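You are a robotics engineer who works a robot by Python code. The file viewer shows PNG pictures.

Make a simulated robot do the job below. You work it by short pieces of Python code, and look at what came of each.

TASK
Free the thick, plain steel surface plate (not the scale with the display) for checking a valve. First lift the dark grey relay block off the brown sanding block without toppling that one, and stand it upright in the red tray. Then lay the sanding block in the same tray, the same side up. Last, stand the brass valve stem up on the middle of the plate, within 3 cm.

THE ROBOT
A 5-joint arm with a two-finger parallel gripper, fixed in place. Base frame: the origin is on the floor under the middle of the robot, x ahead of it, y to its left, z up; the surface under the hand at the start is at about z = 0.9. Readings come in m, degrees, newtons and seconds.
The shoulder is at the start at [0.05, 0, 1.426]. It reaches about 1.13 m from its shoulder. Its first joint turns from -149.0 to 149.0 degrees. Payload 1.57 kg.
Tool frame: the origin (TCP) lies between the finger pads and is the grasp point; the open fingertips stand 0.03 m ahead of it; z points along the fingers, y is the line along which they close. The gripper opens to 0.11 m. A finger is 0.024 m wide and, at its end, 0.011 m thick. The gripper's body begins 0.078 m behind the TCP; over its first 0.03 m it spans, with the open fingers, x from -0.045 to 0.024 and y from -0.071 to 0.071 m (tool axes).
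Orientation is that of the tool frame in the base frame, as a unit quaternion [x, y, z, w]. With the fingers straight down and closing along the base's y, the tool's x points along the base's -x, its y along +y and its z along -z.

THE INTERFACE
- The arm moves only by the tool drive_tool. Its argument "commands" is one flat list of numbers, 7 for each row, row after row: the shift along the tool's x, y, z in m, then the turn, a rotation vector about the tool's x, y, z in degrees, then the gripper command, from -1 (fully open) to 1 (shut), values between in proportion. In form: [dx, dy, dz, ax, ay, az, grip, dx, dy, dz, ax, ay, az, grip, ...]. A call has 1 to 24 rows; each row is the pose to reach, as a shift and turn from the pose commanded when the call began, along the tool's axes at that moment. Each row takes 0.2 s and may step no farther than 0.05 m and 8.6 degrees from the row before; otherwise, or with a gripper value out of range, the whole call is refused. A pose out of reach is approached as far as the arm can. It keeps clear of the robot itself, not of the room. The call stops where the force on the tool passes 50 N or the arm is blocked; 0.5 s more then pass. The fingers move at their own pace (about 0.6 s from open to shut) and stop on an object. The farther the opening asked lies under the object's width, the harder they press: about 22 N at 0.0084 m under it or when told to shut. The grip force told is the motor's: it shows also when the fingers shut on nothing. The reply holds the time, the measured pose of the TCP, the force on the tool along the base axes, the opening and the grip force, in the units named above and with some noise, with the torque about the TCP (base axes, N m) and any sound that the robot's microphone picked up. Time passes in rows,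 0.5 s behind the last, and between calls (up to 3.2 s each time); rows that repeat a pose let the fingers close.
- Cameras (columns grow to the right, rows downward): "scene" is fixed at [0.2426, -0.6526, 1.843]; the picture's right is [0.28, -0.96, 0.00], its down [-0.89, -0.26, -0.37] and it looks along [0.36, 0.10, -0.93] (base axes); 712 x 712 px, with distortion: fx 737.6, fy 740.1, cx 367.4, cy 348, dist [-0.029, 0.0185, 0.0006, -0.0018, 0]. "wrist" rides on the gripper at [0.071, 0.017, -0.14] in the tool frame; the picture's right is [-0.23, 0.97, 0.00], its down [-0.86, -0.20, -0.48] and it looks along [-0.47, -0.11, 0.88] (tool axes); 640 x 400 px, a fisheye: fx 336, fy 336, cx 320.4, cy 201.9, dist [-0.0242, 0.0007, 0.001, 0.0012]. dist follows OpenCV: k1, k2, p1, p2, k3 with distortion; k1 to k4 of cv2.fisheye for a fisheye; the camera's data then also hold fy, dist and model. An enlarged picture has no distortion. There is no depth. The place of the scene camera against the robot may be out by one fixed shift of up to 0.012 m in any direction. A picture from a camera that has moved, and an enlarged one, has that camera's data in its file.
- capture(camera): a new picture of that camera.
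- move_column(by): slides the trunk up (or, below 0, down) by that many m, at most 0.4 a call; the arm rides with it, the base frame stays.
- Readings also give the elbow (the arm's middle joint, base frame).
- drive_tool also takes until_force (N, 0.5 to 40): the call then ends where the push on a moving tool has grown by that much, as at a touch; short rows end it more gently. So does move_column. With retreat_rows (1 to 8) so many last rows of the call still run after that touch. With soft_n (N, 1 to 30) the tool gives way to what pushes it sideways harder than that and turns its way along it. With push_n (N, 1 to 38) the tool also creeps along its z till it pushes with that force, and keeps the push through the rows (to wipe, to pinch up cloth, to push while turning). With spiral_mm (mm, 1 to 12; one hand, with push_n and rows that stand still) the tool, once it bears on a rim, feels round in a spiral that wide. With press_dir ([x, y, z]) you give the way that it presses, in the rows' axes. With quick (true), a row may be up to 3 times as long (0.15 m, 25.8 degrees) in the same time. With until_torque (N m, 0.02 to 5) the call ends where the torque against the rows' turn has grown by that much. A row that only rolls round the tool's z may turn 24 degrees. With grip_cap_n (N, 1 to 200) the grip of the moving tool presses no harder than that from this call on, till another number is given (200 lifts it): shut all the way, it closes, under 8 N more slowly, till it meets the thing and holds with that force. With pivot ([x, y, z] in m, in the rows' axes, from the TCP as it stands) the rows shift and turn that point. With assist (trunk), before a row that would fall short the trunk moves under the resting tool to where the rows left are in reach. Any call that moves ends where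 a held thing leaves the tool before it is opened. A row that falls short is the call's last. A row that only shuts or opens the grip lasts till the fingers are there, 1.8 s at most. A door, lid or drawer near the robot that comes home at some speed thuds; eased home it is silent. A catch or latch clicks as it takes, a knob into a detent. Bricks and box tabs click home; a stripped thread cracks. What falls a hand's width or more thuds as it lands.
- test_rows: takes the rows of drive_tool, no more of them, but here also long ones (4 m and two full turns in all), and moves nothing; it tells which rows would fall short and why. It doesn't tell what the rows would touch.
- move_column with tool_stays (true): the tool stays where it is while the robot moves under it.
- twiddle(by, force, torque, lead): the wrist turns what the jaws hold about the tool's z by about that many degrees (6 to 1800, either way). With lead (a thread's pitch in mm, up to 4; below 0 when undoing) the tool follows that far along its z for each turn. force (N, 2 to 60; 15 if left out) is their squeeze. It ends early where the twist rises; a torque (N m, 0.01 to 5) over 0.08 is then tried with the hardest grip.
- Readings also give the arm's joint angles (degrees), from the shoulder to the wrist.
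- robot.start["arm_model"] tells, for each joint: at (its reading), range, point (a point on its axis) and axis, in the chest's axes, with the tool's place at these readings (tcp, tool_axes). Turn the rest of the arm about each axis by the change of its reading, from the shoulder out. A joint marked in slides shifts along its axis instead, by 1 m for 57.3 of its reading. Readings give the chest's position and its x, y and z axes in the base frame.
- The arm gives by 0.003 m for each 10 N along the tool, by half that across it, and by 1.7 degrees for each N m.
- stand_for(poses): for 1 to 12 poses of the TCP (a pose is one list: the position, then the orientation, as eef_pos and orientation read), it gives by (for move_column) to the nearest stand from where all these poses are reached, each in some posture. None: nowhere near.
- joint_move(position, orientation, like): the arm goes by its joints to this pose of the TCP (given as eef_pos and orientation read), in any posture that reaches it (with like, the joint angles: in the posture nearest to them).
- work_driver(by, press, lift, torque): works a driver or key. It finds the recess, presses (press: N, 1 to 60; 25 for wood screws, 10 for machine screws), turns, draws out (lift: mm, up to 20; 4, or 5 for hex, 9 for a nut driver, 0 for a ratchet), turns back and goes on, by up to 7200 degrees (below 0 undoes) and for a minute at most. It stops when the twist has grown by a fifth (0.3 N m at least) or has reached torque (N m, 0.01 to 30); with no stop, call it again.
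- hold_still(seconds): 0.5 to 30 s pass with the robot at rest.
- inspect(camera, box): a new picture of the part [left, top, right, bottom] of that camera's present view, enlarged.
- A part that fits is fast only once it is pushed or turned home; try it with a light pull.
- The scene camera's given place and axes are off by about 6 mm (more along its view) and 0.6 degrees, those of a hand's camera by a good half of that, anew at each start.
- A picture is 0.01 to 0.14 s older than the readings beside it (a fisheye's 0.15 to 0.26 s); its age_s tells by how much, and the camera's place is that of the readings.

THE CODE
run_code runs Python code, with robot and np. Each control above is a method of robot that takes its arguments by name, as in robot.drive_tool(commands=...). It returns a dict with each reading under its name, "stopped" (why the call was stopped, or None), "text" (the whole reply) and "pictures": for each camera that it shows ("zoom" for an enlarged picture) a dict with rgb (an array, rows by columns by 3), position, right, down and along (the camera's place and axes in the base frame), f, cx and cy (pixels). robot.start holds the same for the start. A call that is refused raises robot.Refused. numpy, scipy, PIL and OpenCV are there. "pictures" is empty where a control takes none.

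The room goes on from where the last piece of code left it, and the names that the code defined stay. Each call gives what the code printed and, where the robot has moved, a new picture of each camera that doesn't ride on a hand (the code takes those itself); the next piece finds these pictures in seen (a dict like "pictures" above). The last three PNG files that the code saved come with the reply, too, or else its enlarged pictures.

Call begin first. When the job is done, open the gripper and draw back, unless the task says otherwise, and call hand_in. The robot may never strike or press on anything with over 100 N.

Request:
begin()

```text
The code runs in /workdir/runs/start0.
t: 0.0
eef_pos: [0.5742, -0.3647, 1.1869]
orientation: [0.0, 1.0, 0.0, 0.001]
force: [0.1, -0.4, 0.2]
wrist_torque: [-0.01, 0.03, -0.01]
width: 0.1099
finger_force: 0.1
joint angles: [34.9, 0.0, 0.0, 6.8, 0.0, -90.0, -34.9]
elbow: [0.4928, -0.3089, 1.4282]
trunk travel left (down, up): [-0.921, 0.049]
chest position: [-0.0002, -0.0, 1.4245]
chest axes: [[1.0, 0.0, 0.0], [0.0, 1.0, 0.0], [0.0, 0.0, 1.0]]
at 0 s; pictures: scene
```

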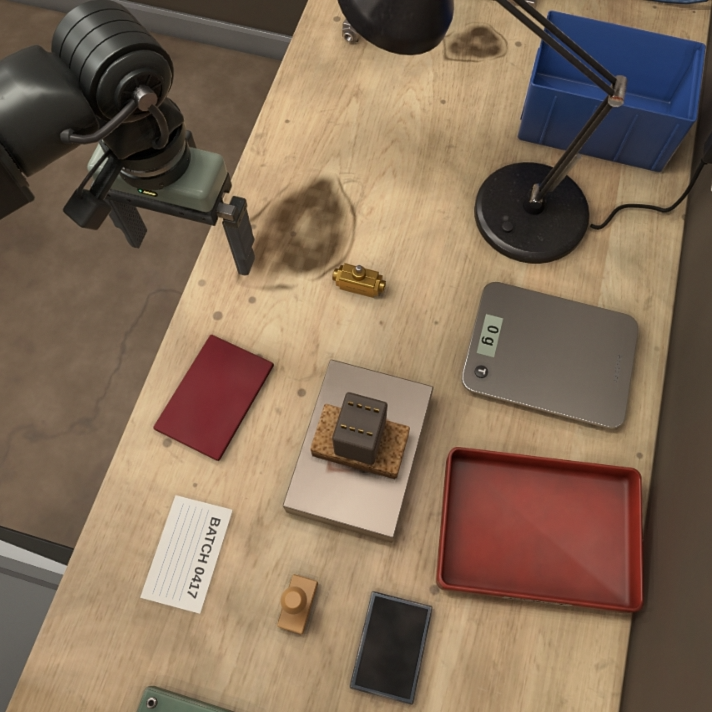

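```python
import json
print({k:v for k,v in robot.start.items() if k not in('pictures',)})
for k,v in robot.start['pictures'].items():
    print(k,{a:b for a,b in v.items() if a!='rgb'})
from PIL import Image
r=robot.inspect(camera='scene',box=[270,340,450,550]); Image.fromarray(r['pictures']['zoom']['rgb']).save('a.png')
print(r['text'])
r=robot.inspect(camera='scene',box=[300,220,420,340]); Image.fromarray(r['pictures']['zoom']['rgb']).save('b.png')
r=robot.capture(camera='wrist'); Image.fromarray(r['pictures']['wrist']['rgb']).save('c.png')
print({a:b for a,b in r['pictures']['wrist'].items() if a!='rgb'})
```

```text
{'stopped': None, 'text': 't: 0.0\neef_pos: [0.5742, -0.3647, 1.1869]\norientation: [0.0, 1.0, 0.0, 0.001]\nforce: [0.1, -0.4, 0.2]\nwrist_torque: [-0.01, 0.03, -0.01]\nwidth: 0.1099\nfinger_force: 0.1\njoint angles: [34.9, 0.0, 0.0, 6.8, 0.0, -90.0, -34.9]\nelbow: [0.4928, -0.3089, 1.4282]\ntrunk travel left (down, up): [-0.921, 0.049]\nchest position: [-0.0002, -0.0, 1.4245]\nchest axes: [[1.0, 0.0, 0.0], [0.0, 1.0, 0.0], [0.0, 0.0, 1.0]]', 't': 0.0, 'eef_pos': [0.5742, -0.3647, 1.1869], 'orientation': [0.0, 1.0, 0.0, 0.001], 'force': [0.1, -0.4, 0.2], 'wrist_torque': [-0.01, 0.03, -0.01], 'width': 0.1099, 'finger_force': 0.1, 'joint angles': [34.9, 0.0, 0.0, 6.8, 0.0, -90.0, -34.9], 'elbow': [0.4928, -0.3089, 1.4282], 'trunk travel left (down, up)': [-0.921, 0.049], 'chest position': [-0.0002, -0.0, 1.4245], 'chest axes': [[1.0, 0.0, 0.0], [0.0, 1.0, 0.0], [0.0, 0.0, 1.0]], 'arm_model': {'at': [34.9, 0.01, 0.0, 6.81, -0.01, -90.0, -34.9], 'range': [[-147.0, 147.0], [0.0, 0.0], [0.0, 0.0], [0.0, 22.0], [-164.0, 164.0], [-115.0, 115.0], [-172.0, 172.0]], 'point': [[0.0499, 0.0, -0.1098], [0.0499, 0.0, 0.0002], [0.378, -0.2288, 0.0002], [0.4918, -0.3082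, 0.0002], [0.4918, -0.3082, 0.0002], [0.5738, -0.3655, 0.0002], [0.5738, -0.3655, -0.0648]], 'axis': [[0.0, 0.0, -1.0], [0.0, 0.0, 0.0], [0.0, 0.0, 0.0], [0.8202, -0.5722, 0.0], [0.8202, -0.5722, 0.0], [-0.5722, -0.8201, 0.0001], [0.0, -0.0001, -1.0]], 'slides': [False, False, False, True, False, False, False], 'tcp': [0.5738, -0.3655, -0.2378], 'tool_axes': [[-1.0, -0.0001, 0.0], [-0.0001, 1.0, -0.0001], [0.0, -0.0001, -1.0]]}}
scene {'position': array([ 0.2426, -0.6526,  1.843 ]), 'right': array([ 0.2764, -0.961 ,  0.    ]), 'down': array([-0.8914, -0.2564, -0.3737]), 'along': array([ 0.3592,  0.1033, -0.9275]), 'f': 737.6, 'cx': 367.4, 'cy': 348.0, 'fy': 740.1, 'dist': array([-0.029 ,  0.0185,  0.0006, -0.0018,  0.    ]), 'model': 'radial', 'age_s': 0.037}
wrist {'position': array([ 0.5036, -0.349 ,  1.3275]), 'right': array([2.271e-01, 9.739e-01, 1.000e-04]), 'down': array([ 0.8553, -0.1995,  0.4781]), 'along': array([ 0.4656, -0.1084, -0.8783]), 'f': 336.0, 'cx': 320.4, 'cy': 201.9, 'fy': 336.0, 'dist': array([-0.0242,  0.0007,  0.001 ,  0.0012]), 'model': 'fisheye', 'age_s': 0.166}
3.39 times; it has an f, cx and cy of its own
{'position': array([ 0.5036, -0.349 ,  1.3275]), 'right': array([2.271e-01, 9.739e-01, 1.000e-04]), 'down': array([ 0.8553, -0.1995,  0.4781]), 'along': array([ 0.4656, -0.1084, -0.8783]), 'f': 336.0, 'cx': 320.4, 'cy': 201.9, 'fy': 336.0, 'dist': array([-0.0242,  0.0007,  0.001 ,  0.0012]), 'model': 'fisheye', 'age_s': 0.166}
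at 0 s; pictures: a.png, b.png, c.png
```

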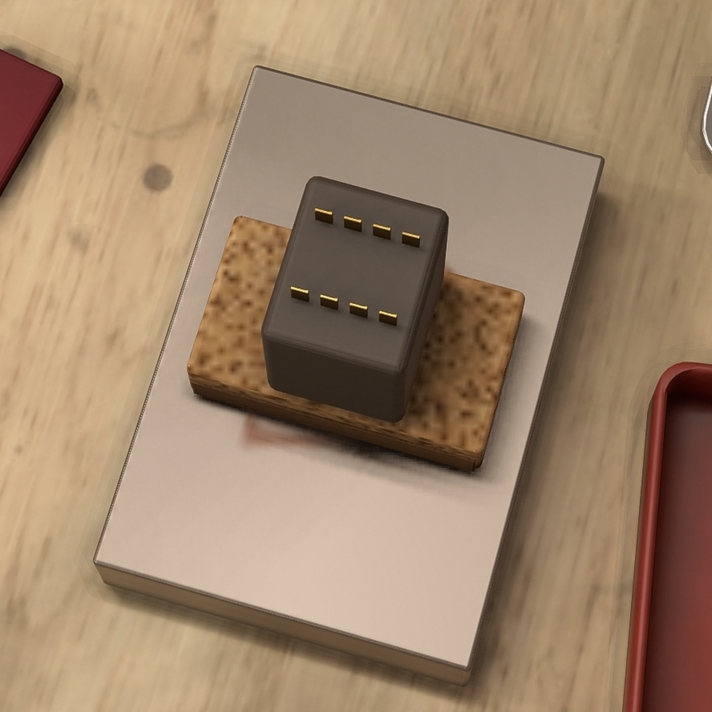

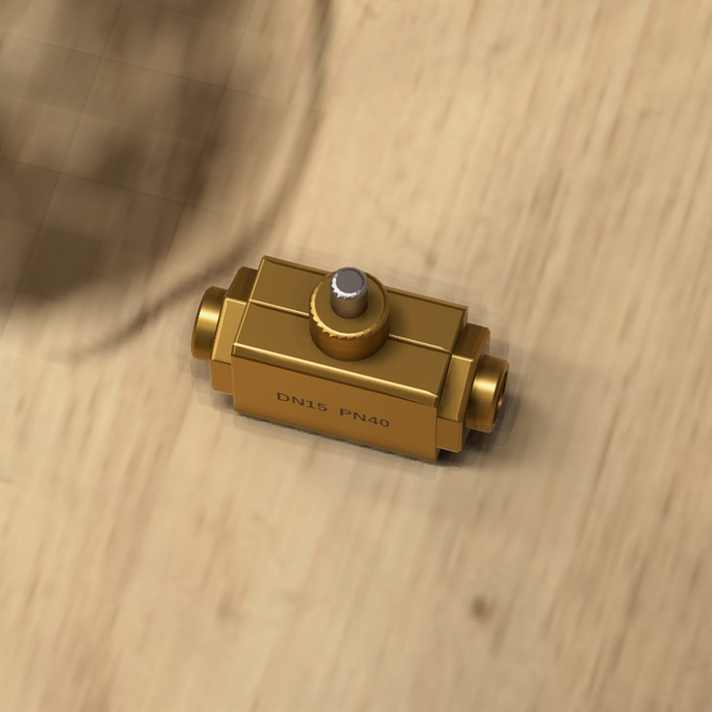

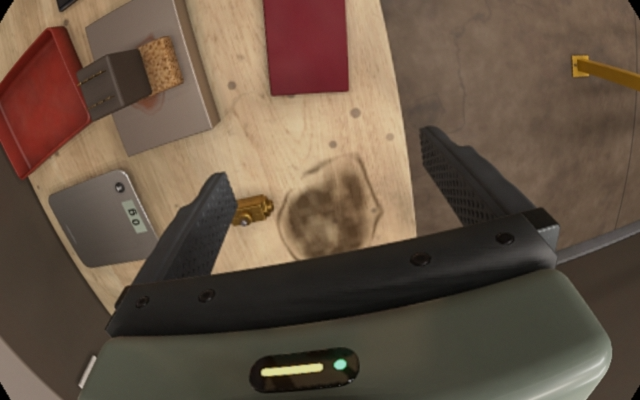

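```python
import cv2
from scipy.spatial.transform import Rotation as Rot
np.set_printoptions(precision=4,suppress=True)
def ray(c,u,v):
    fx=c['f'];fy=c.get('fy',fx)
    K=np.array([[fx,0,c['cx']],[0,fy,c['cy']],[0,0,1.]])
    p=np.array([[[u,v]]],float)
    m=c.get('model')
    if m=='fisheye': q=cv2.fisheye.undistortPoints(p,K,np.array(c['dist'],float))[0,0]
    elif c.get('dist') is not None and m: q=cv2.undistortPoints(p,K,np.array(c['dist'],float))[0,0]
    else: q=np.array([(u-c['cx'])/fx,(v-c['cy'])/fy])
    d=q[0]*np.array(c['right'])+q[1]*np.array(c['down'])+np.array(c['along'])
    return np.array(c['position'],float),d/np.linalg.norm(d)
def atz(c,u,v,z):
    o,d=ray(c,u,v); return o+d*(z-o[2])/d[2]
def proj(c,P):
    P=np.atleast_2d(P)-np.array(c['position'])
    X=np.stack([P@c['right'],P@c['down'],P@c['along']],1)
    fx=c['f'];fy=c.get('fy',fx)
    K=np.array([[fx,0,c['cx']],[0,fy,c['cy']],[0,0,1.]])
    m=c.get('model')
    if m=='fisheye': return cv2.fisheye.projectPoints(X[None],np.zeros(3),np.zeros(3),K,np.array(c['dist'],float))[0][0]
    D=np.array(c['dist'],float) if m and c.get('dist') is not None else np.zeros(5)
    return cv2.projectPoints(X,np.zeros(3),np.zeros(3),K,D)[0][:,0]
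def tri(obs):
    A=np.zeros((3,3));b=np.zeros(3);R=[]
    for c,u,v in obs:
        o,d=ray(c,u,v);M=np.eye(3)-np.outer(d,d);A+=M;b+=M@o;R.append((o,M))
    p=np.linalg.solve(A,b)
    return p,[float(np.linalg.norm(M@(p-o))) for o,M in R]
def save(c,name,s=1):
    im=Image.fromarray(c['rgb'])
    if s!=1: im=im.resize((int(im.width*s),int(im.height*s)),Image.LANCZOS)
    im.save(name)
def zoom(cam,box,name=None):
    c=robot.inspect(camera=cam,box=box)['pictures']['zoom']
    if name: save(c,name)
    return c
S0=robot.start['pictures']['scene']
W0=robot.capture(camera='wrist')['pictures']['wrist']
Z1=zoom('scene',[270,340,450,550]);print({a:b for a,b in Z1.items() if a!='rgb'},Z1['rgb'].shape)
for n,(u,v) in dict(p1=(256,67),p2=(604,158),p3=(470,667),p4=(95,561)).items(): print(n,atz(Z1,u,v,0.925))
for n,(u,v) in dict(t1=(448,449),t2=(642,468),t3=(644,612),t4=(436,588)).items(): print(n,atz(S0,u,v,0.925))
print('valve',atz(S0,359,282,0.92))
print('lamp',atz(S0,532,212,0.92))
ZW=zoom('wrist',[50,0,250,200],'a.png')
ZW2=zoom('wrist',[200,160,300,260],'b.png')
```

```text
{'position': array([ 0.2426, -0.6526,  1.843 ]), 'right': array([ 0.2764, -0.961 ,  0.    ]), 'down': array([-0.8914, -0.2564, -0.3737]), 'along': array([ 0.3592,  0.1033, -0.9275]), 'f': 2502.9, 'cx': 380.6, 'cy': 27.1, 'age_s': 0.037} (712, 712, 3)
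p1 [ 0.5683 -0.508   0.925 ]
p2 [ 0.5695 -0.6486  0.925 ]
p3 [ 0.3693 -0.6495  0.925 ]
p4 [ 0.3679 -0.5084  0.925 ]
t1 [ 0.4937 -0.6872  0.925 ]
t2 [ 0.5375 -0.9298  0.925 ]
t3 [ 0.3667 -0.9573  0.925 ]
t4 [ 0.3259 -0.7138  0.925 ]
valve [ 0.6922 -0.5111  0.92  ]
lamp [ 0.8721 -0.7222  0.92  ]
at 0 s; pictures: a.png, b.png
```

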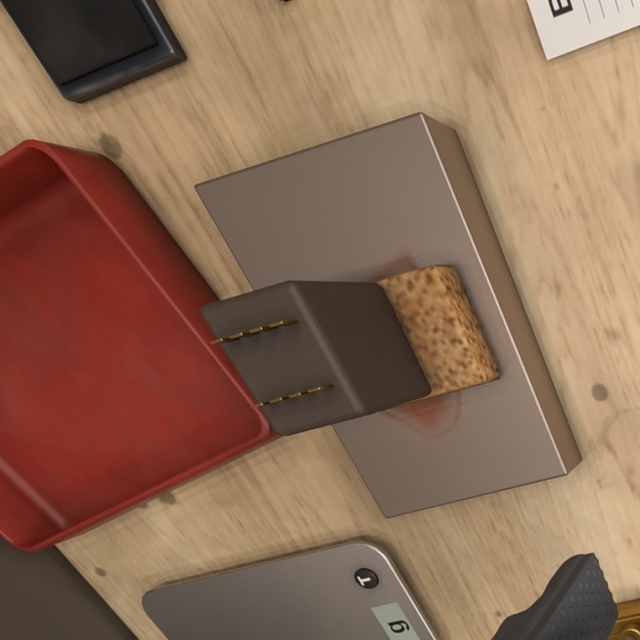

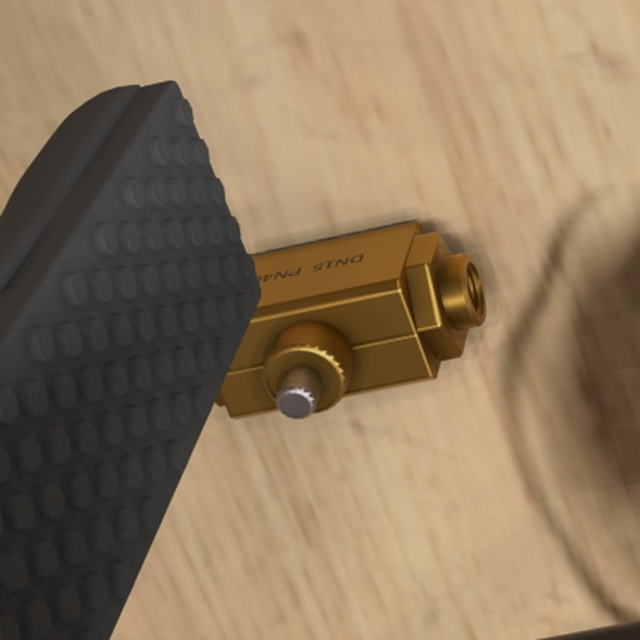

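```python
for n,a,b in [('p1',(256,67),(566,475)),('p2',(604,158),(388,517)),('p3',(470,667),(196,186)),('p4',(95,561),(421,113)),('p4b',(104,583),(455,130)),
 ('r++',(312,177),(360,414)),('r+-',(448,210),(277,435)),('r--',(403,368),(202,308)),('r-+',(263,330),(293,282)),('rb-+',(270,388),(380,283)),
 ('s-+',(188,371),(440,266)),('s++',(237,216),(486,381))]:
    print(n,*tri([(Z1,*a),(ZW,*b)]))
Z2=zoom('scene',[300,220,420,340])
for n,a,b in [('stem',(348,282),(296,403)),('c-+',(233,348),(400,289)),('c++',(264,257),(435,376)),('b-+',(235,411),(417,223))]:
    print(n,*tri([(Z2,*a),(ZW2,*b)]))
Z3=zoom('scene',[420,410,660,650],'a.png')
```

```text
p1 [ 0.5764 -0.5089  0.9215] [0.006707452630704957, 0.0067074526307050394]
p2 [ 0.5769 -0.6497  0.9211] [0.0057985088037879025, 0.005798508803787911]
p3 [ 0.3735 -0.6516  0.9209] [0.004165042823501376, 0.004165042823501686]
p4 [ 0.3723 -0.51    0.9179] [0.004362586903273239, 0.004362586903273345]
p4b [ 0.3713 -0.5098  0.877 ] [0.004822282669087506, 0.004822282669087499]
r++ [ 0.5046 -0.556   1.0261] [0.005585726515939351, 0.005585726515939027]
r+- [ 0.5052 -0.6037  1.026 ] [0.004576256194911942, 0.0045762561949121445]
r-- [ 0.447  -0.604   1.0239] [0.003488874667622054, 0.0034888746676219793]
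r-+ [ 0.4469 -0.5555  1.0242] [0.004036980795052872, 0.004036980795052767]
rb-+ [ 0.4452 -0.5562  0.9531] [0.005021298796015271, 0.005021298796015369]
s-+ [ 0.4445 -0.5241  0.9428] [0.004319692442467642, 0.004319692442467699]
s++ [ 0.5065 -0.5242  0.947 ] [0.005366361243292841, 0.005366361243292915]
stem [ 0.7104 -0.5068  0.9421] [0.006725529436681006, 0.006725529436680997]
c-+ [ 0.6984 -0.4821  0.9189] [0.007354583348014827, 0.007354583348014801]
c++ [ 0.7234 -0.4818  0.9188] [0.006926669600219314, 0.0069266696002192405]
b-+ [ 0.697  -0.4822  0.8879] [0.007363014079527503, 0.007363014079527404]
at 0 s; pictures: a.png
```

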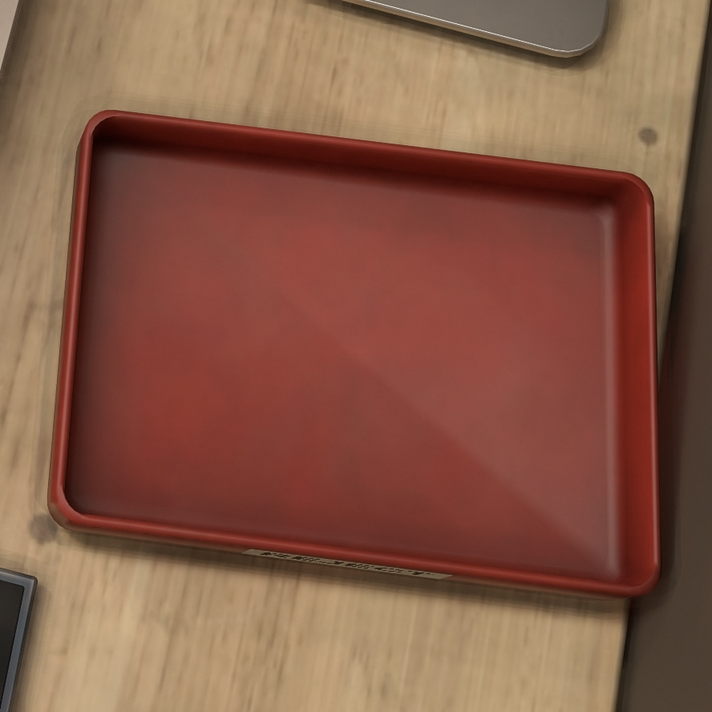

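```python
print(robot.test_rows(commands=[0,0,0.05,0,0,0,-1, 0,0,0.1,0,0,0,-1, 0,0,0.2,0,0,0,-1])['text'])
print(robot.test_rows(commands=[0.1,-0.2,0.0,0,0,0,-1])['text'])
for p in [(0.475,-0.58,1.0),(0.43,-0.82,0.95),(0.42,-0.76,0.95),(0.71,-0.5,0.92)]:
    print(p,robot.stand_for(poses=[list(p)+[0,1,0,0]])['text'])
```

```text
would fall short: row 1, 2, 3 (row 1: the arm can't take that pose from this posture; short by 0.049 m and 0.0 degrees; the last pose is in reach with the trunk moved by -0.2 m; with assist the robot looks for a place from which the rows are in reach)
every row is in reach
(0.475, -0.58, 1.0) by: None
(0.43, -0.82, 0.95) by: None
(0.42, -0.76, 0.95) by: None
(0.71, -0.5, 0.92) by: None
at 0 s; pictures: scene
```

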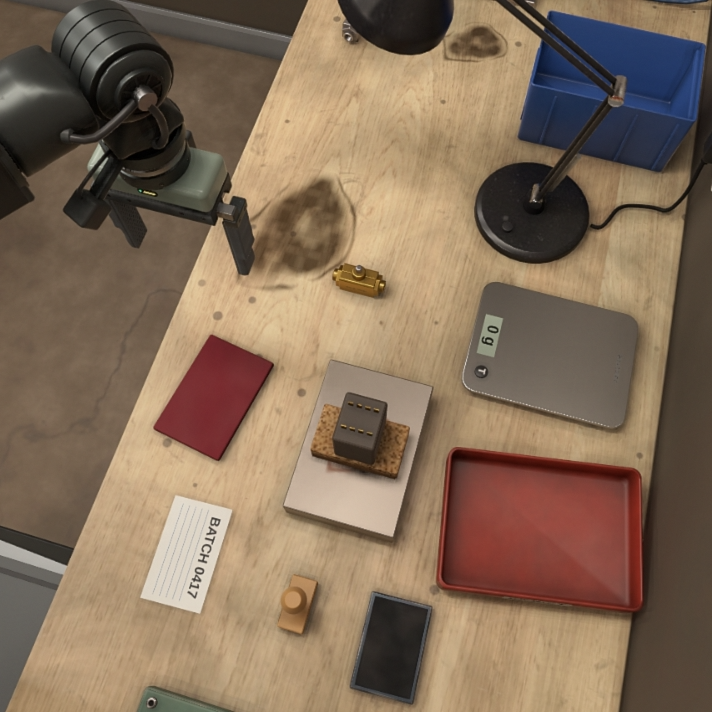

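```python
L=0.2378
ST={'r':robot.start,'g':-1.0}
def upd(r):
    ST['r']=r; return r
def pose():
    r=ST['r']; return np.array(r['eef_pos']),Rot.from_quat(r['orientation'])
def brief(r):
    print('t',r['t'],'pos',r['eef_pos'],'q',r['orientation'],'F',r['force'],'T',r['wrist_torque'],'w',r['width'],'ff',r['finger_force'],'j',r['joint angles'],'stop',r['stopped'], [l for l in r['text'].split('\n') if 'sound' in l.lower() or 'heard' in l.lower()])
def ori(yaw,lean=0):
    # yaw: turn about base z from start orientation; lean: fingers tip away from the camera side
    return Rot.from_euler('z',yaw,degrees=True)*Rot.from_quat([0,1,0,0])*Rot.from_euler('y',-lean,degrees=True)
def rows_to(xy,R1,grip,step=0.025,ang=5):
    p0,R0=pose(); w0=p0-L*R0.apply([0,0,1])
    rv=(R0.inv()*R1).as_rotvec()
    n=int(max(2,np.ceil(1.3*np.linalg.norm(np.array(xy)-p0[:2])/step),np.ceil(1.3*np.degrees(np.linalg.norm(rv))/ang)))
    out=[]
    for i in range(1,n+1):
        s=i/n; s=0.5*s+0.5*(3*s*s-2*s**3)
        R=R0*Rot.from_rotvec(rv*s)
        p=np.zeros(3);p[:2]=p0[:2]+(np.array(xy)-p0[:2])*s;p[2]=w0[2]+L*R.apply([0,0,1])[2]
        out.append((p,R))
    return out
def flat(poses,grip):
    p0,R0=pose(); c=[]
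    for p,R in poses: c+=list(R0.inv().apply(p-p0))+list(np.degrees((R0.inv()*R).as_rotvec()))+[grip]
    return [float(x) for x in c]
def go(xy,R1=None,grip=None,step=0.025,ang=5,**kw):
    if R1 is None: R1=pose()[1]
    if grip is None: grip=ST['g']
    ST['g']=grip
    P=rows_to(xy,R1,grip,step,ang)
    while P:
        ch,P=P[:24],P[24:]
        r=upd(robot.drive_tool(commands=flat(ch,grip),**kw))
        if r['stopped']: break
    brief(r); return r
def col(by,**kw):
    r=upd(robot.move_column(by=float(by),**kw)); brief(r); return r
def wait(s=0.5):
    r=upd(robot.hold_still(seconds=s)); brief(r); return r
def grip(g,n=4,**kw):
    ST['g']=g
    r=upd(robot.drive_tool(commands=[0,0,0,0,0,0,float(g)]*n,**kw)); brief(r); return r
def cap(name=None,s=1.5):
    c=robot.capture(camera='wrist')['pictures']['wrist']
    if name: save(c,name,s)
    return c
print(ori(-90,20).apply(np.eye(3)))
go((0.475,-0.47),ori(-90,0))
wait()
W1=cap('a.png')
```

```text
[[-0.      0.9397 -0.342 ]
 [ 1.      0.      0.    ]
 [ 0.     -0.342  -0.9397]]
t 5.3 pos [0.4745, -0.4712, 1.1877] q [0.708, 0.706, 0.001, -0.002] F [0.0, -0.2, 0.6] T [0.03, 0.01, 0.03] w 0.1099 ff 0.0 j [48.0, 0.0, 0.0, 6.6, 0.1, -90.2, 42.1] stop None []
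t 5.8 pos [0.4745, -0.4713, 1.1877] q [0.708, 0.707, 0.001, -0.002] F [-1.4, -0.6, -0.1] T [0.01, -0.01, -0.02] w 0.1099 ff 0.1 j [48.0, 0.0, 0.0, 6.6, 0.0, -90.2, 42.1] stop None []
at 6 s; pictures: scene, a.png
```

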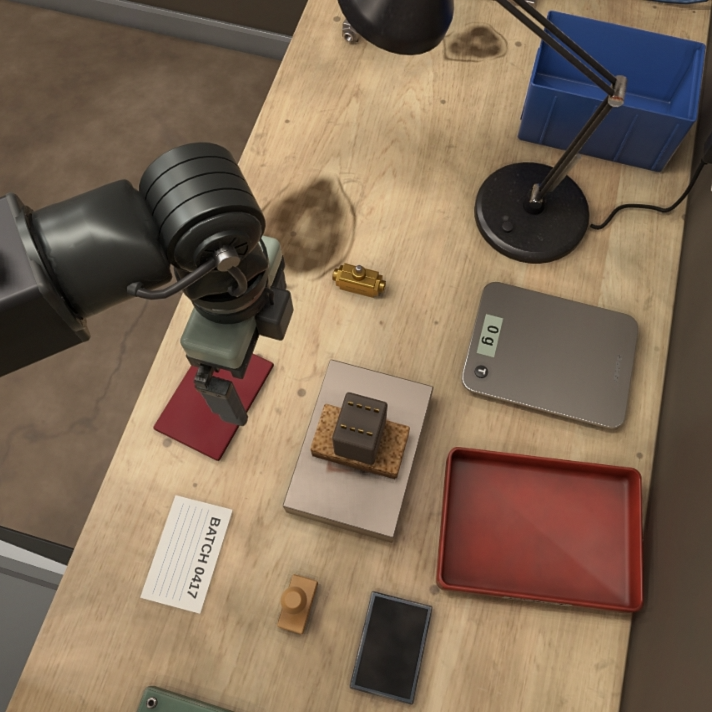

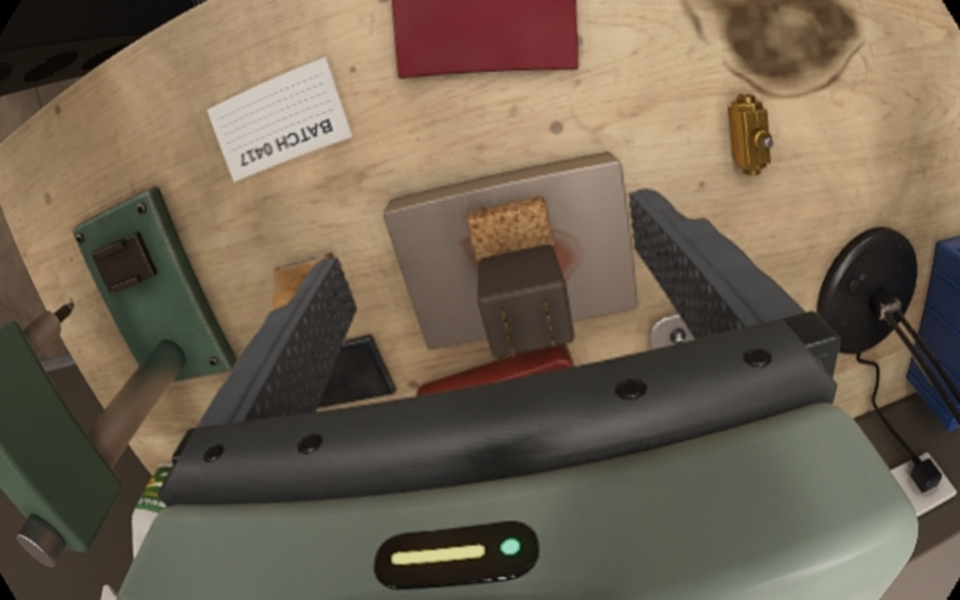

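```python
A1=zoom('wrist',[245,80,435,270],'a.png')
go((0.475,-0.68),ori(-90,0))
wait()
W2=cap('b.png')
```

```text
t 7.9 pos [0.4735, -0.6229, 1.1877] q [0.707, 0.707, 0.0, 0.0] F [-0.1, 0.0, 0.4] T [-0.02, 0.0, -0.01] w 0.1099 ff 0.2 j [55.8, 0.0, 0.0, 13.4, 0.0, -89.9, 34.3] stop None []
t 8.4 pos [0.4733, -0.623, 1.1876] q [0.707, 0.707, 0.0, 0.0] F [-0.3, -0.7, 0.0] T [0.02, -0.02, -0.02] w 0.1099 ff 0.0 j [55.8, 0.0, 0.0, 13.4, 0.0, -89.9, 34.3] stop None []
at 8 s; pictures: scene, a.png, b.png
```

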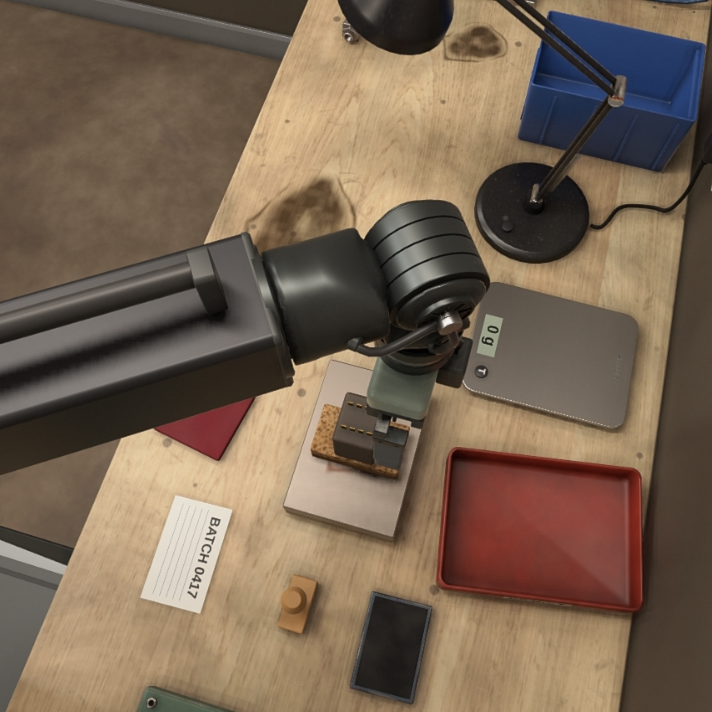

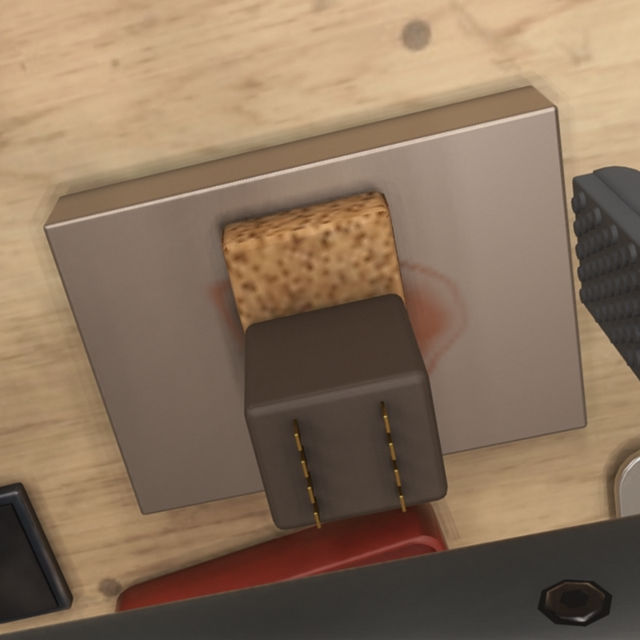

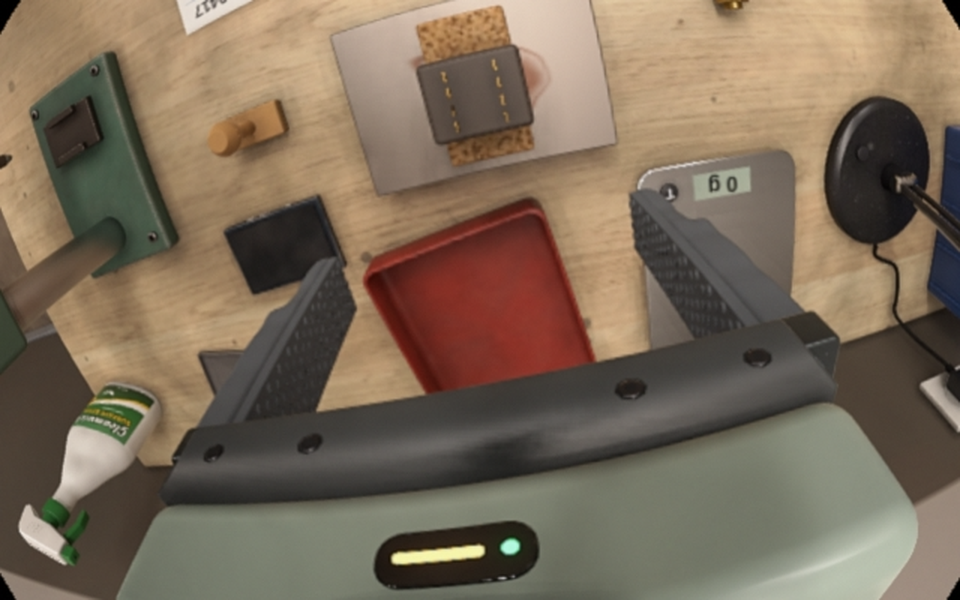

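```python
A2=zoom('wrist',[215,0,415,200],'a.png')
c=flat(rows_to((0.475,-0.68),ori(-90,0),-1),-1)
print(np.array(c).reshape(-1,7))
print(robot.test_rows(commands=c)['text'])
r=go((0.475,-0.68),ori(-90,0),step=0.015)
print(r['text'])
```

```text
[[-0.0169  0.0005  0.      0.      0.      0.     -1.    ]
 [-0.0401  0.0012  0.      0.      0.      0.     -1.    ]
 [-0.057   0.0017  0.      0.      0.     -0.     -1.    ]]
every row is in reach
t 9.7 pos [0.4771, -0.6694, 1.1871] q [0.707, 0.707, 0.0, 0.0] F [-0.3, 0.3, -0.2] T [0.02, -0.02, 0.02] w 0.1099 ff 0.0 j [57.5, 0.0, 0.0, 15.7, 0.0, -89.9, 32.6] stop None []
t: 9.7
eef_pos: [0.4771, -0.6694, 1.1871]
orientation: [0.707, 0.707, 0.0, 0.0]
force: [-0.3, 0.3, -0.2]
wrist_torque: [0.02, -0.02, 0.02]
width: 0.1099
finger_force: 0.0
joint angles: [57.5, 0.0, 0.0, 15.7, 0.0, -89.9, 32.6]
elbow: [0.4232, -0.5838, 1.4261]
out of reach, approached as far as the arm can: row 5 (row 5: the arm can't take that pose from this posture; short by 0.009 m and 0.0 degrees)
joints allow a turn about the tool's z of: [140.0, -200.0]
trunk travel left (down, up): [-0.921, 0.049]
chest position: [-0.0003, -0.0, 1.4245]
chest axes: [[1.0, 0.0, 0.0], [0.0, 1.0, 0.0], [0.0, 0.0, 1.0]]
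at 10 s; pictures: scene, a.png
```

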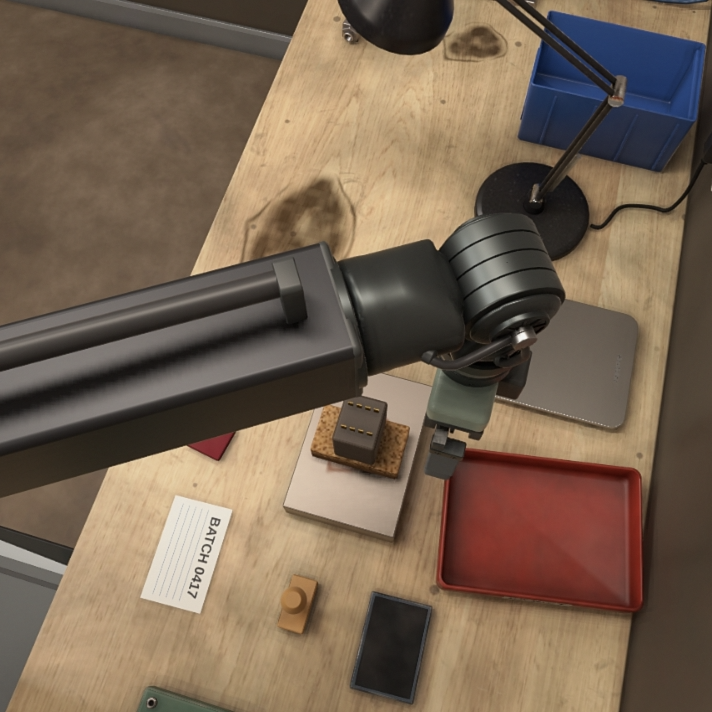

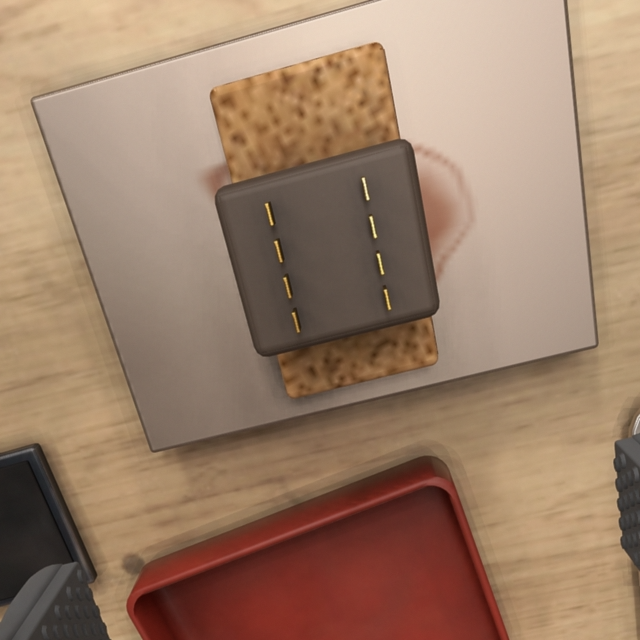

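```python
for xy in [(0.475,-0.68),(0.475,-0.72),(0.45,-0.78),(0.42,-0.81),(0.42,-0.84)]:
    print(xy,robot.test_rows(commands=flat(rows_to(xy,ori(-90,0),-1),-1))['text'])
print(robot.test_rows(commands=flat(rows_to((0.436,-0.877),ori(-85,20),-1),-1))['text'])
for n,a,b,c in [('p2',(586,426),(597,346),(388,517)),('p3',(143,514),(152,451),(196,186)),('p4',(46,229),(32,99),(421,113)),
 ('r++',(428,372),(411,139),(360,414)),('r+-',(447,497),(439,313),(277,435)),('r--',(277,529),(258,356),(202,308)),('r-+',(245,408),(215,190),(293,282)),
 ('s-+',(223,240),(210,89),(440,266)),('s++',(387,205),(383,41),(486,381))]:
    print(n,*tri([(A1,*a),(A2,*b)]),*tri([(A1,*a),(A2,*b),(ZW,*c)]))
print('p4b',tri([(A1,61,197),(ZW,455,130)]),'p1b',tri([(A1,533,86),(ZW,581,458)]),'p1',tri([(A1,557,106),(ZW,566,475)]))
```

```text
(0.475, -0.68) every row is in reach
(0.475, -0.72) every row is in reach
(0.45, -0.78) every row is in reach
(0.42, -0.81) every row is in reach
(0.42, -0.84) would fall short: row 9, 10 (row 9: joint 2 at its end (1 is at the shoulder); short by 0.016 m and 0.0 degrees; no clear posture reaches the last pose from here; with assist the robot looks for a place from which the rows are in reach)
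every row is in reach
p2 [ 0.5806 -0.6437  0.9386] [0.00017990533367409154, 0.00017990533367394723] [ 0.5814 -0.6453  0.933 ] [0.0017416734699156676, 0.0004497648812715772, 0.0017001380321315953]
p3 [ 0.384  -0.6431  0.9401] [2.808456244105819e-05, 2.808456244094485e-05] [ 0.3823 -0.6444  0.9355] [0.0014157103517769183, 0.0005135219261312572, 0.0014347852754795875]
p4 [ 0.3847 -0.5067  0.9421] [5.902372862650355e-05, 5.902372862650706e-05] [ 0.3828 -0.5064  0.9372] [0.0016925668550574178, 0.0006698392604505897, 0.0017180950860674355]
r++ [ 0.5116 -0.5514  1.0378] [0.0002567930990899481, 0.00025679309908992795] [ 0.5109 -0.5514  1.0374] [0.0010051915213658239, 0.00047361354440328515, 0.0014766292178317183]
r+- [ 0.5111 -0.5994  1.0366] [0.0001186612229893848, 0.00011866122298917704] [ 0.5105 -0.5997  1.0347] [0.001095929876675789, 0.0005580330606945884, 0.0015139876695922138]
r-- [ 0.4532 -0.5988  1.0369] [0.00013953259854161316, 0.00013953259854172038] [ 0.4523 -0.5997  1.0331] [0.0015307050722493019, 0.00033067158078851894, 0.0014275065694471854]
r-+ [ 0.4536 -0.551   1.0373] [1.2279813120421508e-05, 1.2279813120400732e-05] [ 0.4529 -0.5511  1.0352] [0.0009493969844196541, 0.00039652812005254093, 0.001036804099384321]
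s-+ [ 0.4518 -0.5203  0.9612] [0.0001834500888179203, 0.00018345008881783618] [ 0.4511 -0.5203  0.9583] [0.0011271920182890035, 0.00026669831295628296, 0.0011124759599832749]
s++ [ 0.5131 -0.5207  0.9625] [0.00020000193094496275, 0.00020000193094519262] [ 0.5124 -0.5206  0.9614] [0.0006430677782117536, 0.0008883292511389857, 0.0014355184026091739]
p4b (array([ 0.3794, -0.509 ,  0.8882]), [0.0012174502080742717, 0.0012174502080742995]) p1b (array([ 0.5806, -0.507 ,  0.8947]), [0.002013339181886003, 0.0020133391818860018]) p1 (array([ 0.5818, -0.5074,  0.9323]), [0.0008900936928362666, 0.0008900936928364341])
at 10 s; pictures: scene
```

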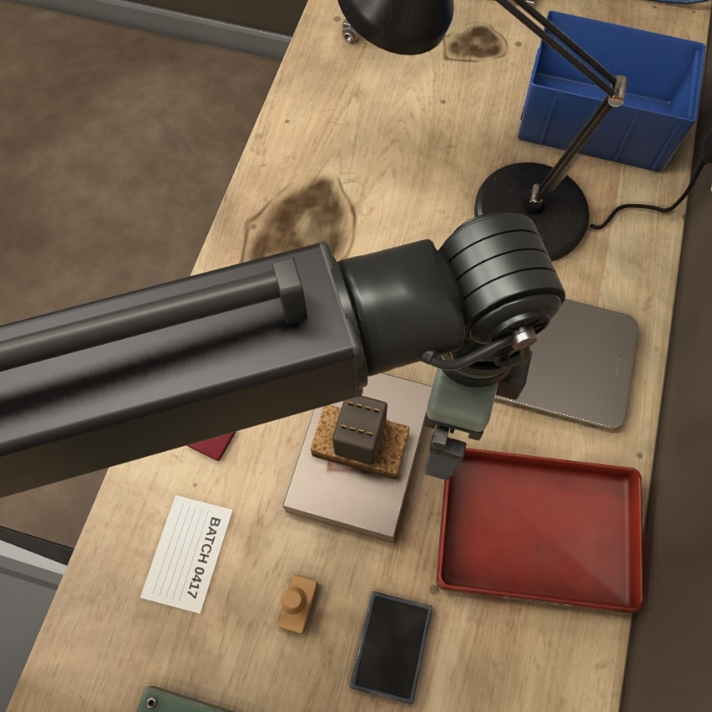

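```python
from scipy.optimize import least_squares
OBS={'p1':[(Z1,256,67),(ZW,566,475),(A1,557,106)],
'p2':[(Z1,604,158),(ZW,388,517),(A1,586,426),(A2,597,346)],
'p3':[(Z1,470,667),(ZW,196,186),(A1,143,514),(A2,152,451)],
'p4':[(Z1,95,561),(ZW,421,113),(A1,46,229),(A2,32,99)],
'p4b':[(Z1,104,583),(ZW,455,130),(A1,61,197)],
'p1b':[(ZW,581,458),(A1,533,86)],
'r++':[(Z1,312,177),(ZW,360,414),(A1,428,372),(A2,411,139)],
'r+-':[(Z1,448,210),(ZW,277,435),(A1,447,497),(A2,439,313)],
'r--':[(Z1,403,368),(ZW,202,308),(A1,277,529),(A2,258,356)],
'r-+':[(Z1,263,330),(ZW,293,282),(A1,245,408),(A2,215,190)],
's-+':[(Z1,188,371),(ZW,440,266),(A1,223,240),(A2,210,89)],
's++':[(Z1,237,216),(ZW,486,381),(A1,387,205),(A2,383,41)],
's+-':[(Z1,525,292),(A2,438,365)],
's--':[(Z1,484,455),(A2,288,398)],
'stem':[(Z2,348,282),(ZW2,296,403)],'c-+':[(Z2,233,348),(ZW2,400,289)],'c++':[(Z2,264,257),(ZW2,435,376)],'b-+':[(Z2,235,411),(ZW2,417,223)],
'spot':[(Z1,157,178),(ZW,600,392),(A1,416,35)],
}
def isscene(c): return abs(c['position'][2]-1.843)<1e-3
def fix(c,x=None):
    if x is None: x=CAL
    y=x[:6] if isscene(c) else x[6:12]
    M=np.stack([c['right'],c['down'],c['along']],1)
    M2=M@Rot.from_rotvec(y[3:]).as_matrix()
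    d=dict(c);d['position']=np.array(c['position'])+M@y[:3];d['right'],d['down'],d['along']=M2.T
    return d
def bundle():
    names=list(OBS);x0=np.concatenate([np.zeros(12)]+[tri(OBS[n])[0] for n in names])
    sig=np.array([.006,.006,.009,.008,.008,.008,.003,.003,.004,.005,.005,.005])
    def f(x):
        r=list(x[:12]/sig)
        for i,n in enumerate(names):
            P=x[12+3*i:15+3*i]
            for c,u,v in OBS[n]:
                o,d=ray(fix(c,x),u,v);e=(P-o)-d*((P-o)@d);r+=list(e/0.0007)
        return np.array(r)
    s=least_squares(f,x0,loss='soft_l1',x_scale=0.01)
    print('cal',s.x[:12],'rms',np.sqrt(np.mean(s.fun[12:]**2)))
    PT={n:s.x[12+3*i:15+3*i] for i,n in enumerate(names)}
    return s.x[:12],PT
CAL,PT=bundle()
for n in PT: print(n,PT[n])
for n,(u,v) in dict(t1=(92,113),t2=(650,178),t3=(657,597),t4=(52,517)).items(): print(n,atz(fix(Z3),u,v,0.93))
print(tri([(fix(Z3),98,118),(fix(A2),443,482)]),tri([(fix(Z3),60,510),(fix(A2),133,598)]))
```

```text
cal [-0.0027  0.0015  0.0099  0.0163  0.0035  0.0072  0.0005  0.0014 -0.0003
  0.0017 -0.0054 -0.002 ] rms 0.3941615031631116
p1 [ 0.5794 -0.5066  0.9386]
p2 [ 0.5793 -0.6444  0.9368]
p3 [ 0.3817 -0.6436  0.9399]
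p4 [ 0.3819 -0.5064  0.9406]
p4b [ 0.3812 -0.5061  0.9019]
p1b [ 0.5774 -0.5046  0.9067]
r++ [ 0.5098 -0.552   1.0385]
r+- [ 0.5095 -0.5993  1.0378]
r-- [ 0.4521 -0.5989  1.0374]
r-+ [ 0.4525 -0.5512  1.0382]
s-+ [ 0.4505 -0.5203  0.9625]
s++ [ 0.5112 -0.5208  0.9644]
s+- [ 0.5102 -0.6295  0.9689]
s-- [ 0.4496 -0.6298  0.9648]
stem [ 0.7138 -0.5064  0.9509]
c-+ [ 0.7015 -0.4818  0.9295]
c++ [ 0.7271 -0.4817  0.9278]
b-+ [ 0.6996 -0.4818  0.9007]
spot [ 0.5371 -0.4764  0.9006]
t1 [ 0.5086 -0.6857  0.93  ]
t2 [ 0.5446 -0.92    0.93  ]
t3 [ 0.3776 -0.9443  0.93  ]
t4 [ 0.3428 -0.7078  0.93  ]
(array([ 0.5053, -0.6884,  0.9361]), [8.098129054578893e-05, 8.098129054562357e-05]) (array([ 0.3465, -0.711 ,  0.9346]), [0.0012874803797002727, 0.001287480379700383])
at 10 s; pictures: none, as the robot has not moved
```

```python
def go(xy,R1=None,grip=None,step=0.010,ang=3,tol=0.0015,**kw):
    if R1 is None: R1=pose()[1]
    if grip is None: grip=ST['g']
    ST['g']=grip
    for k in range(8):
        P=rows_to(xy,R1,grip,step,ang)
        r=upd(robot.drive_tool(commands=flat(P[:24],grip),**kw))
        for l in r['text'].split('\n'):
            if 'reach' in l: print('  !',l)
        if r['stopped']: break
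        p,R=pose()
        if np.linalg.norm(p[:2]-xy)<tol and (R.inv()*R1).magnitude()<np.radians(0.7): break
    brief(r); return r
go((0.481,-0.5753),ori(-90,20))
wait()
W3=cap('a.png')
```

```text
t 12.7 pos [0.4809, -0.5755, 1.202] q [0.696, 0.696, -0.124, 0.125] F [0.0, 0.4, 0.2] T [0.0, 0.0, 0.02] w 0.1099 ff 0.0 j [48.9, 0.0, 0.0, 7.8, -13.6, -74.9, 43.1] stop None []
t 13.2 pos [0.4809, -0.5759, 1.2018] q [0.696, 0.696, -0.124, 0.125] F [0.0, -0.1, 0.3] T [-0.02, 0.01, -0.02] w 0.1099 ff 0.1 j [48.9, 0.0, 0.0, 7.8, -13.6, -74.9, 43.0] stop None []
at 13 s; pictures: scene, a.png
```

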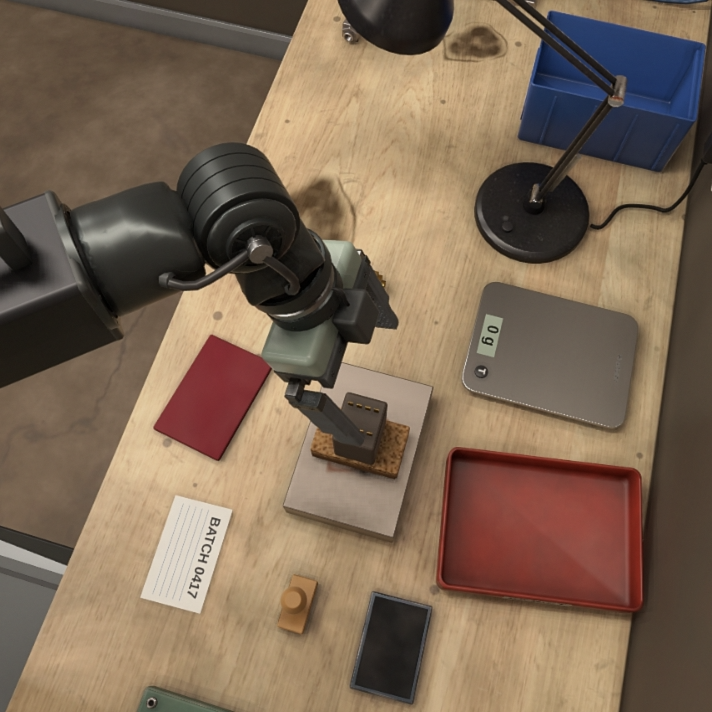

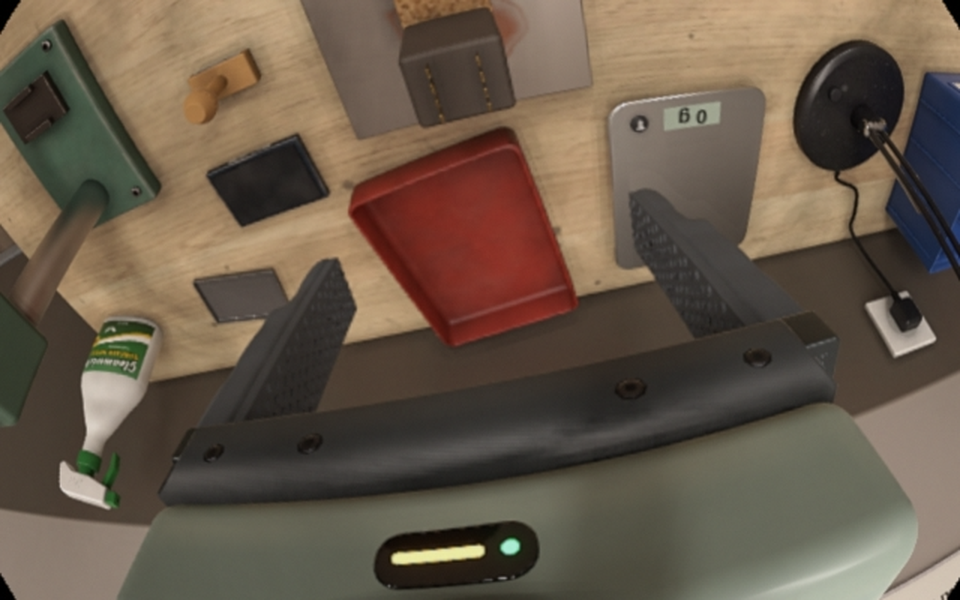

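```python
f=lambda c,u,v:(fix(c),u/1.5,v/1.5)
print('stand head corner',tri([f(W1,121,483),f(W3,46,343)]))
print('stand head corner2',tri([f(W1,84,553),f(W3,10,424)]))
print('stand head corner3',tri([f(W1,14,322),f(W3,0,295)]))
print('stand col base',atz(*f(W1,168,360),0.92),atz(*f(W3,92,198),0.92))
print('stand tip',tri([f(W1,73,304),f(W2,11,158)]))
print('tray far',tri([f(W3,576,306),(fix(Z3),648,180)]),tri([f(W3,452,344),(fix(Z3),654,590)]))
print('relay check',proj(fix(W3),np.array([PT[k] for k in['r++','r+-','r--','r-+']]))*1.5)
col(-0.11)
wait()
W4=cap('a.png')
print('relay check',proj(fix(W4),np.array([PT[k] for k in['r++','r+-','r--','r-+']]))*1.5)
```

```text
stand head corner (array([ 0.0985, -0.6283,  1.1035]), [0.0007113314382734858, 0.0007113314382734097])
stand head corner2 (array([ 0.1285, -0.6142,  1.1961]), [0.0006672890981821937, 0.0006672890981824429])
stand head corner3 (array([ 0.8365, -0.3655,  1.5047]), [0.02000787128055625, 0.02000787128055627])
stand col base [ 0.0619 -0.6073  0.92  ] [ 0.0666 -0.6024  0.92  ]
stand tip (array([ 0.0801, -0.478 ,  1.0219]), [5.779801603642861e-05, 5.779801603632991e-05])
tray far (array([ 0.541 , -0.9178,  0.9335]), [0.0013229091203610897, 0.0013229091203610817]) (array([ 0.3815, -0.9436,  0.9306]), [0.001845466328856867, 0.0018454663288565408])
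relay check [[499.3896  34.2108]
 [514.8863 105.9789]
 [420.8947 127.2242]
 [397.8081  57.8961]]
t 14.8 pos [0.4815, -0.5765, 1.0911] q [0.696, 0.696, -0.124, 0.125] F [1.1, 0.7, -0.3] T [0.0, 0.01, 0.02] w 0.1099 ff 0.0 j [48.9, 0.0, 0.0, 7.8, -13.5, -74.9, 43.0] stop None []
t 15.3 pos [0.4814, -0.5773, 1.0931] q [0.697, 0.696, -0.124, 0.124] F [0.9, -0.1, -0.1] T [-0.02, 0.0, 0.0] w 0.1099 ff 0.1 j [48.9, 0.0, 0.0, 7.8, -13.5, -75.0, 43.0] stop None []
relay check [[533.4231 122.7714]
 [549.8058 218.5317]
 [418.4966 246.1304]
 [382.0929 156.8457]]
at 15 s; pictures: scene, a.png
```

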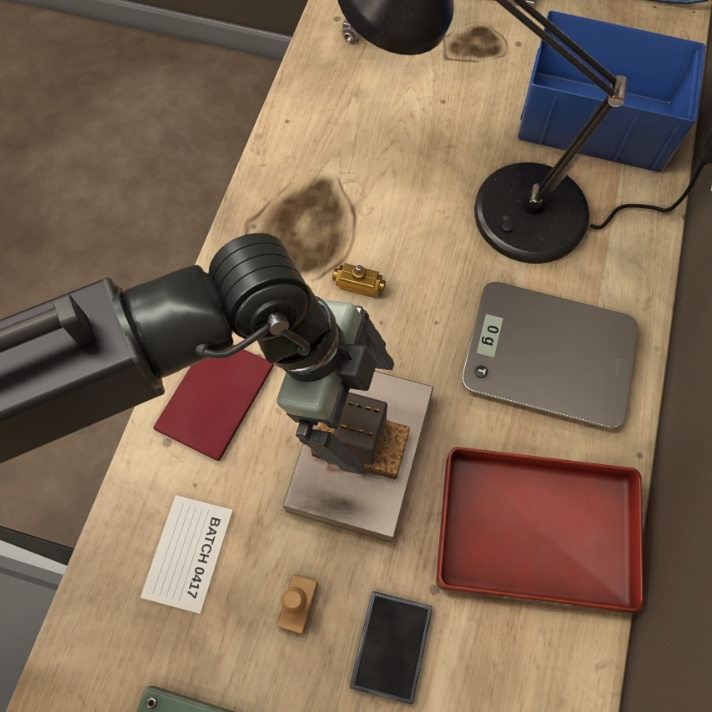

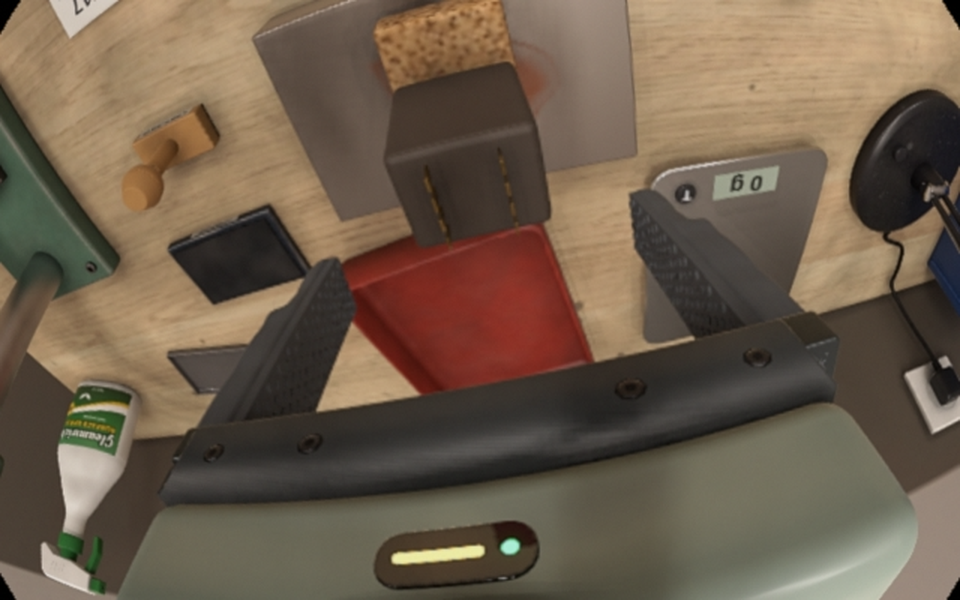

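```python
go((0.481,-0.5753),ori(-90,20))
col(1.009-pose()[0][2],until_force=5)
wait()
W5=cap('a.png')
zoom('scene',[270,340,450,520],'b.png');
```

```text
t 15.9 pos [0.4805, -0.5743, 1.0922] q [0.697, 0.696, -0.124, 0.124] F [0.2, 0.0, 0.3] T [0.07, -0.01, 0.06] w 0.1099 ff 0.2 j [48.8, 0.0, 0.0, 7.7, -13.5, -75.0, 43.1] stop None []
t 21.6 pos [0.4813, -0.5738, 1.0088] q [0.697, 0.696, -0.124, 0.124] F [0.3, -0.5, 0.0] T [0.0, 0.01, -0.01] w 0.1099 ff 0.0 j [48.8, 0.0, 0.0, 7.7, -13.5, -75.0, 43.1] stop None []
t 22.1 pos [0.4813, -0.5738, 1.0089] q [0.697, 0.696, -0.124, 0.124] F [-0.7, 0.6, 0.3] T [0.02, -0.03, 0.01] w 0.1099 ff 0.1 j [48.8, 0.0, 0.0, 7.7, -13.5, -75.0, 43.1] stop None []
at 22 s; pictures: scene, a.png, b.png
```

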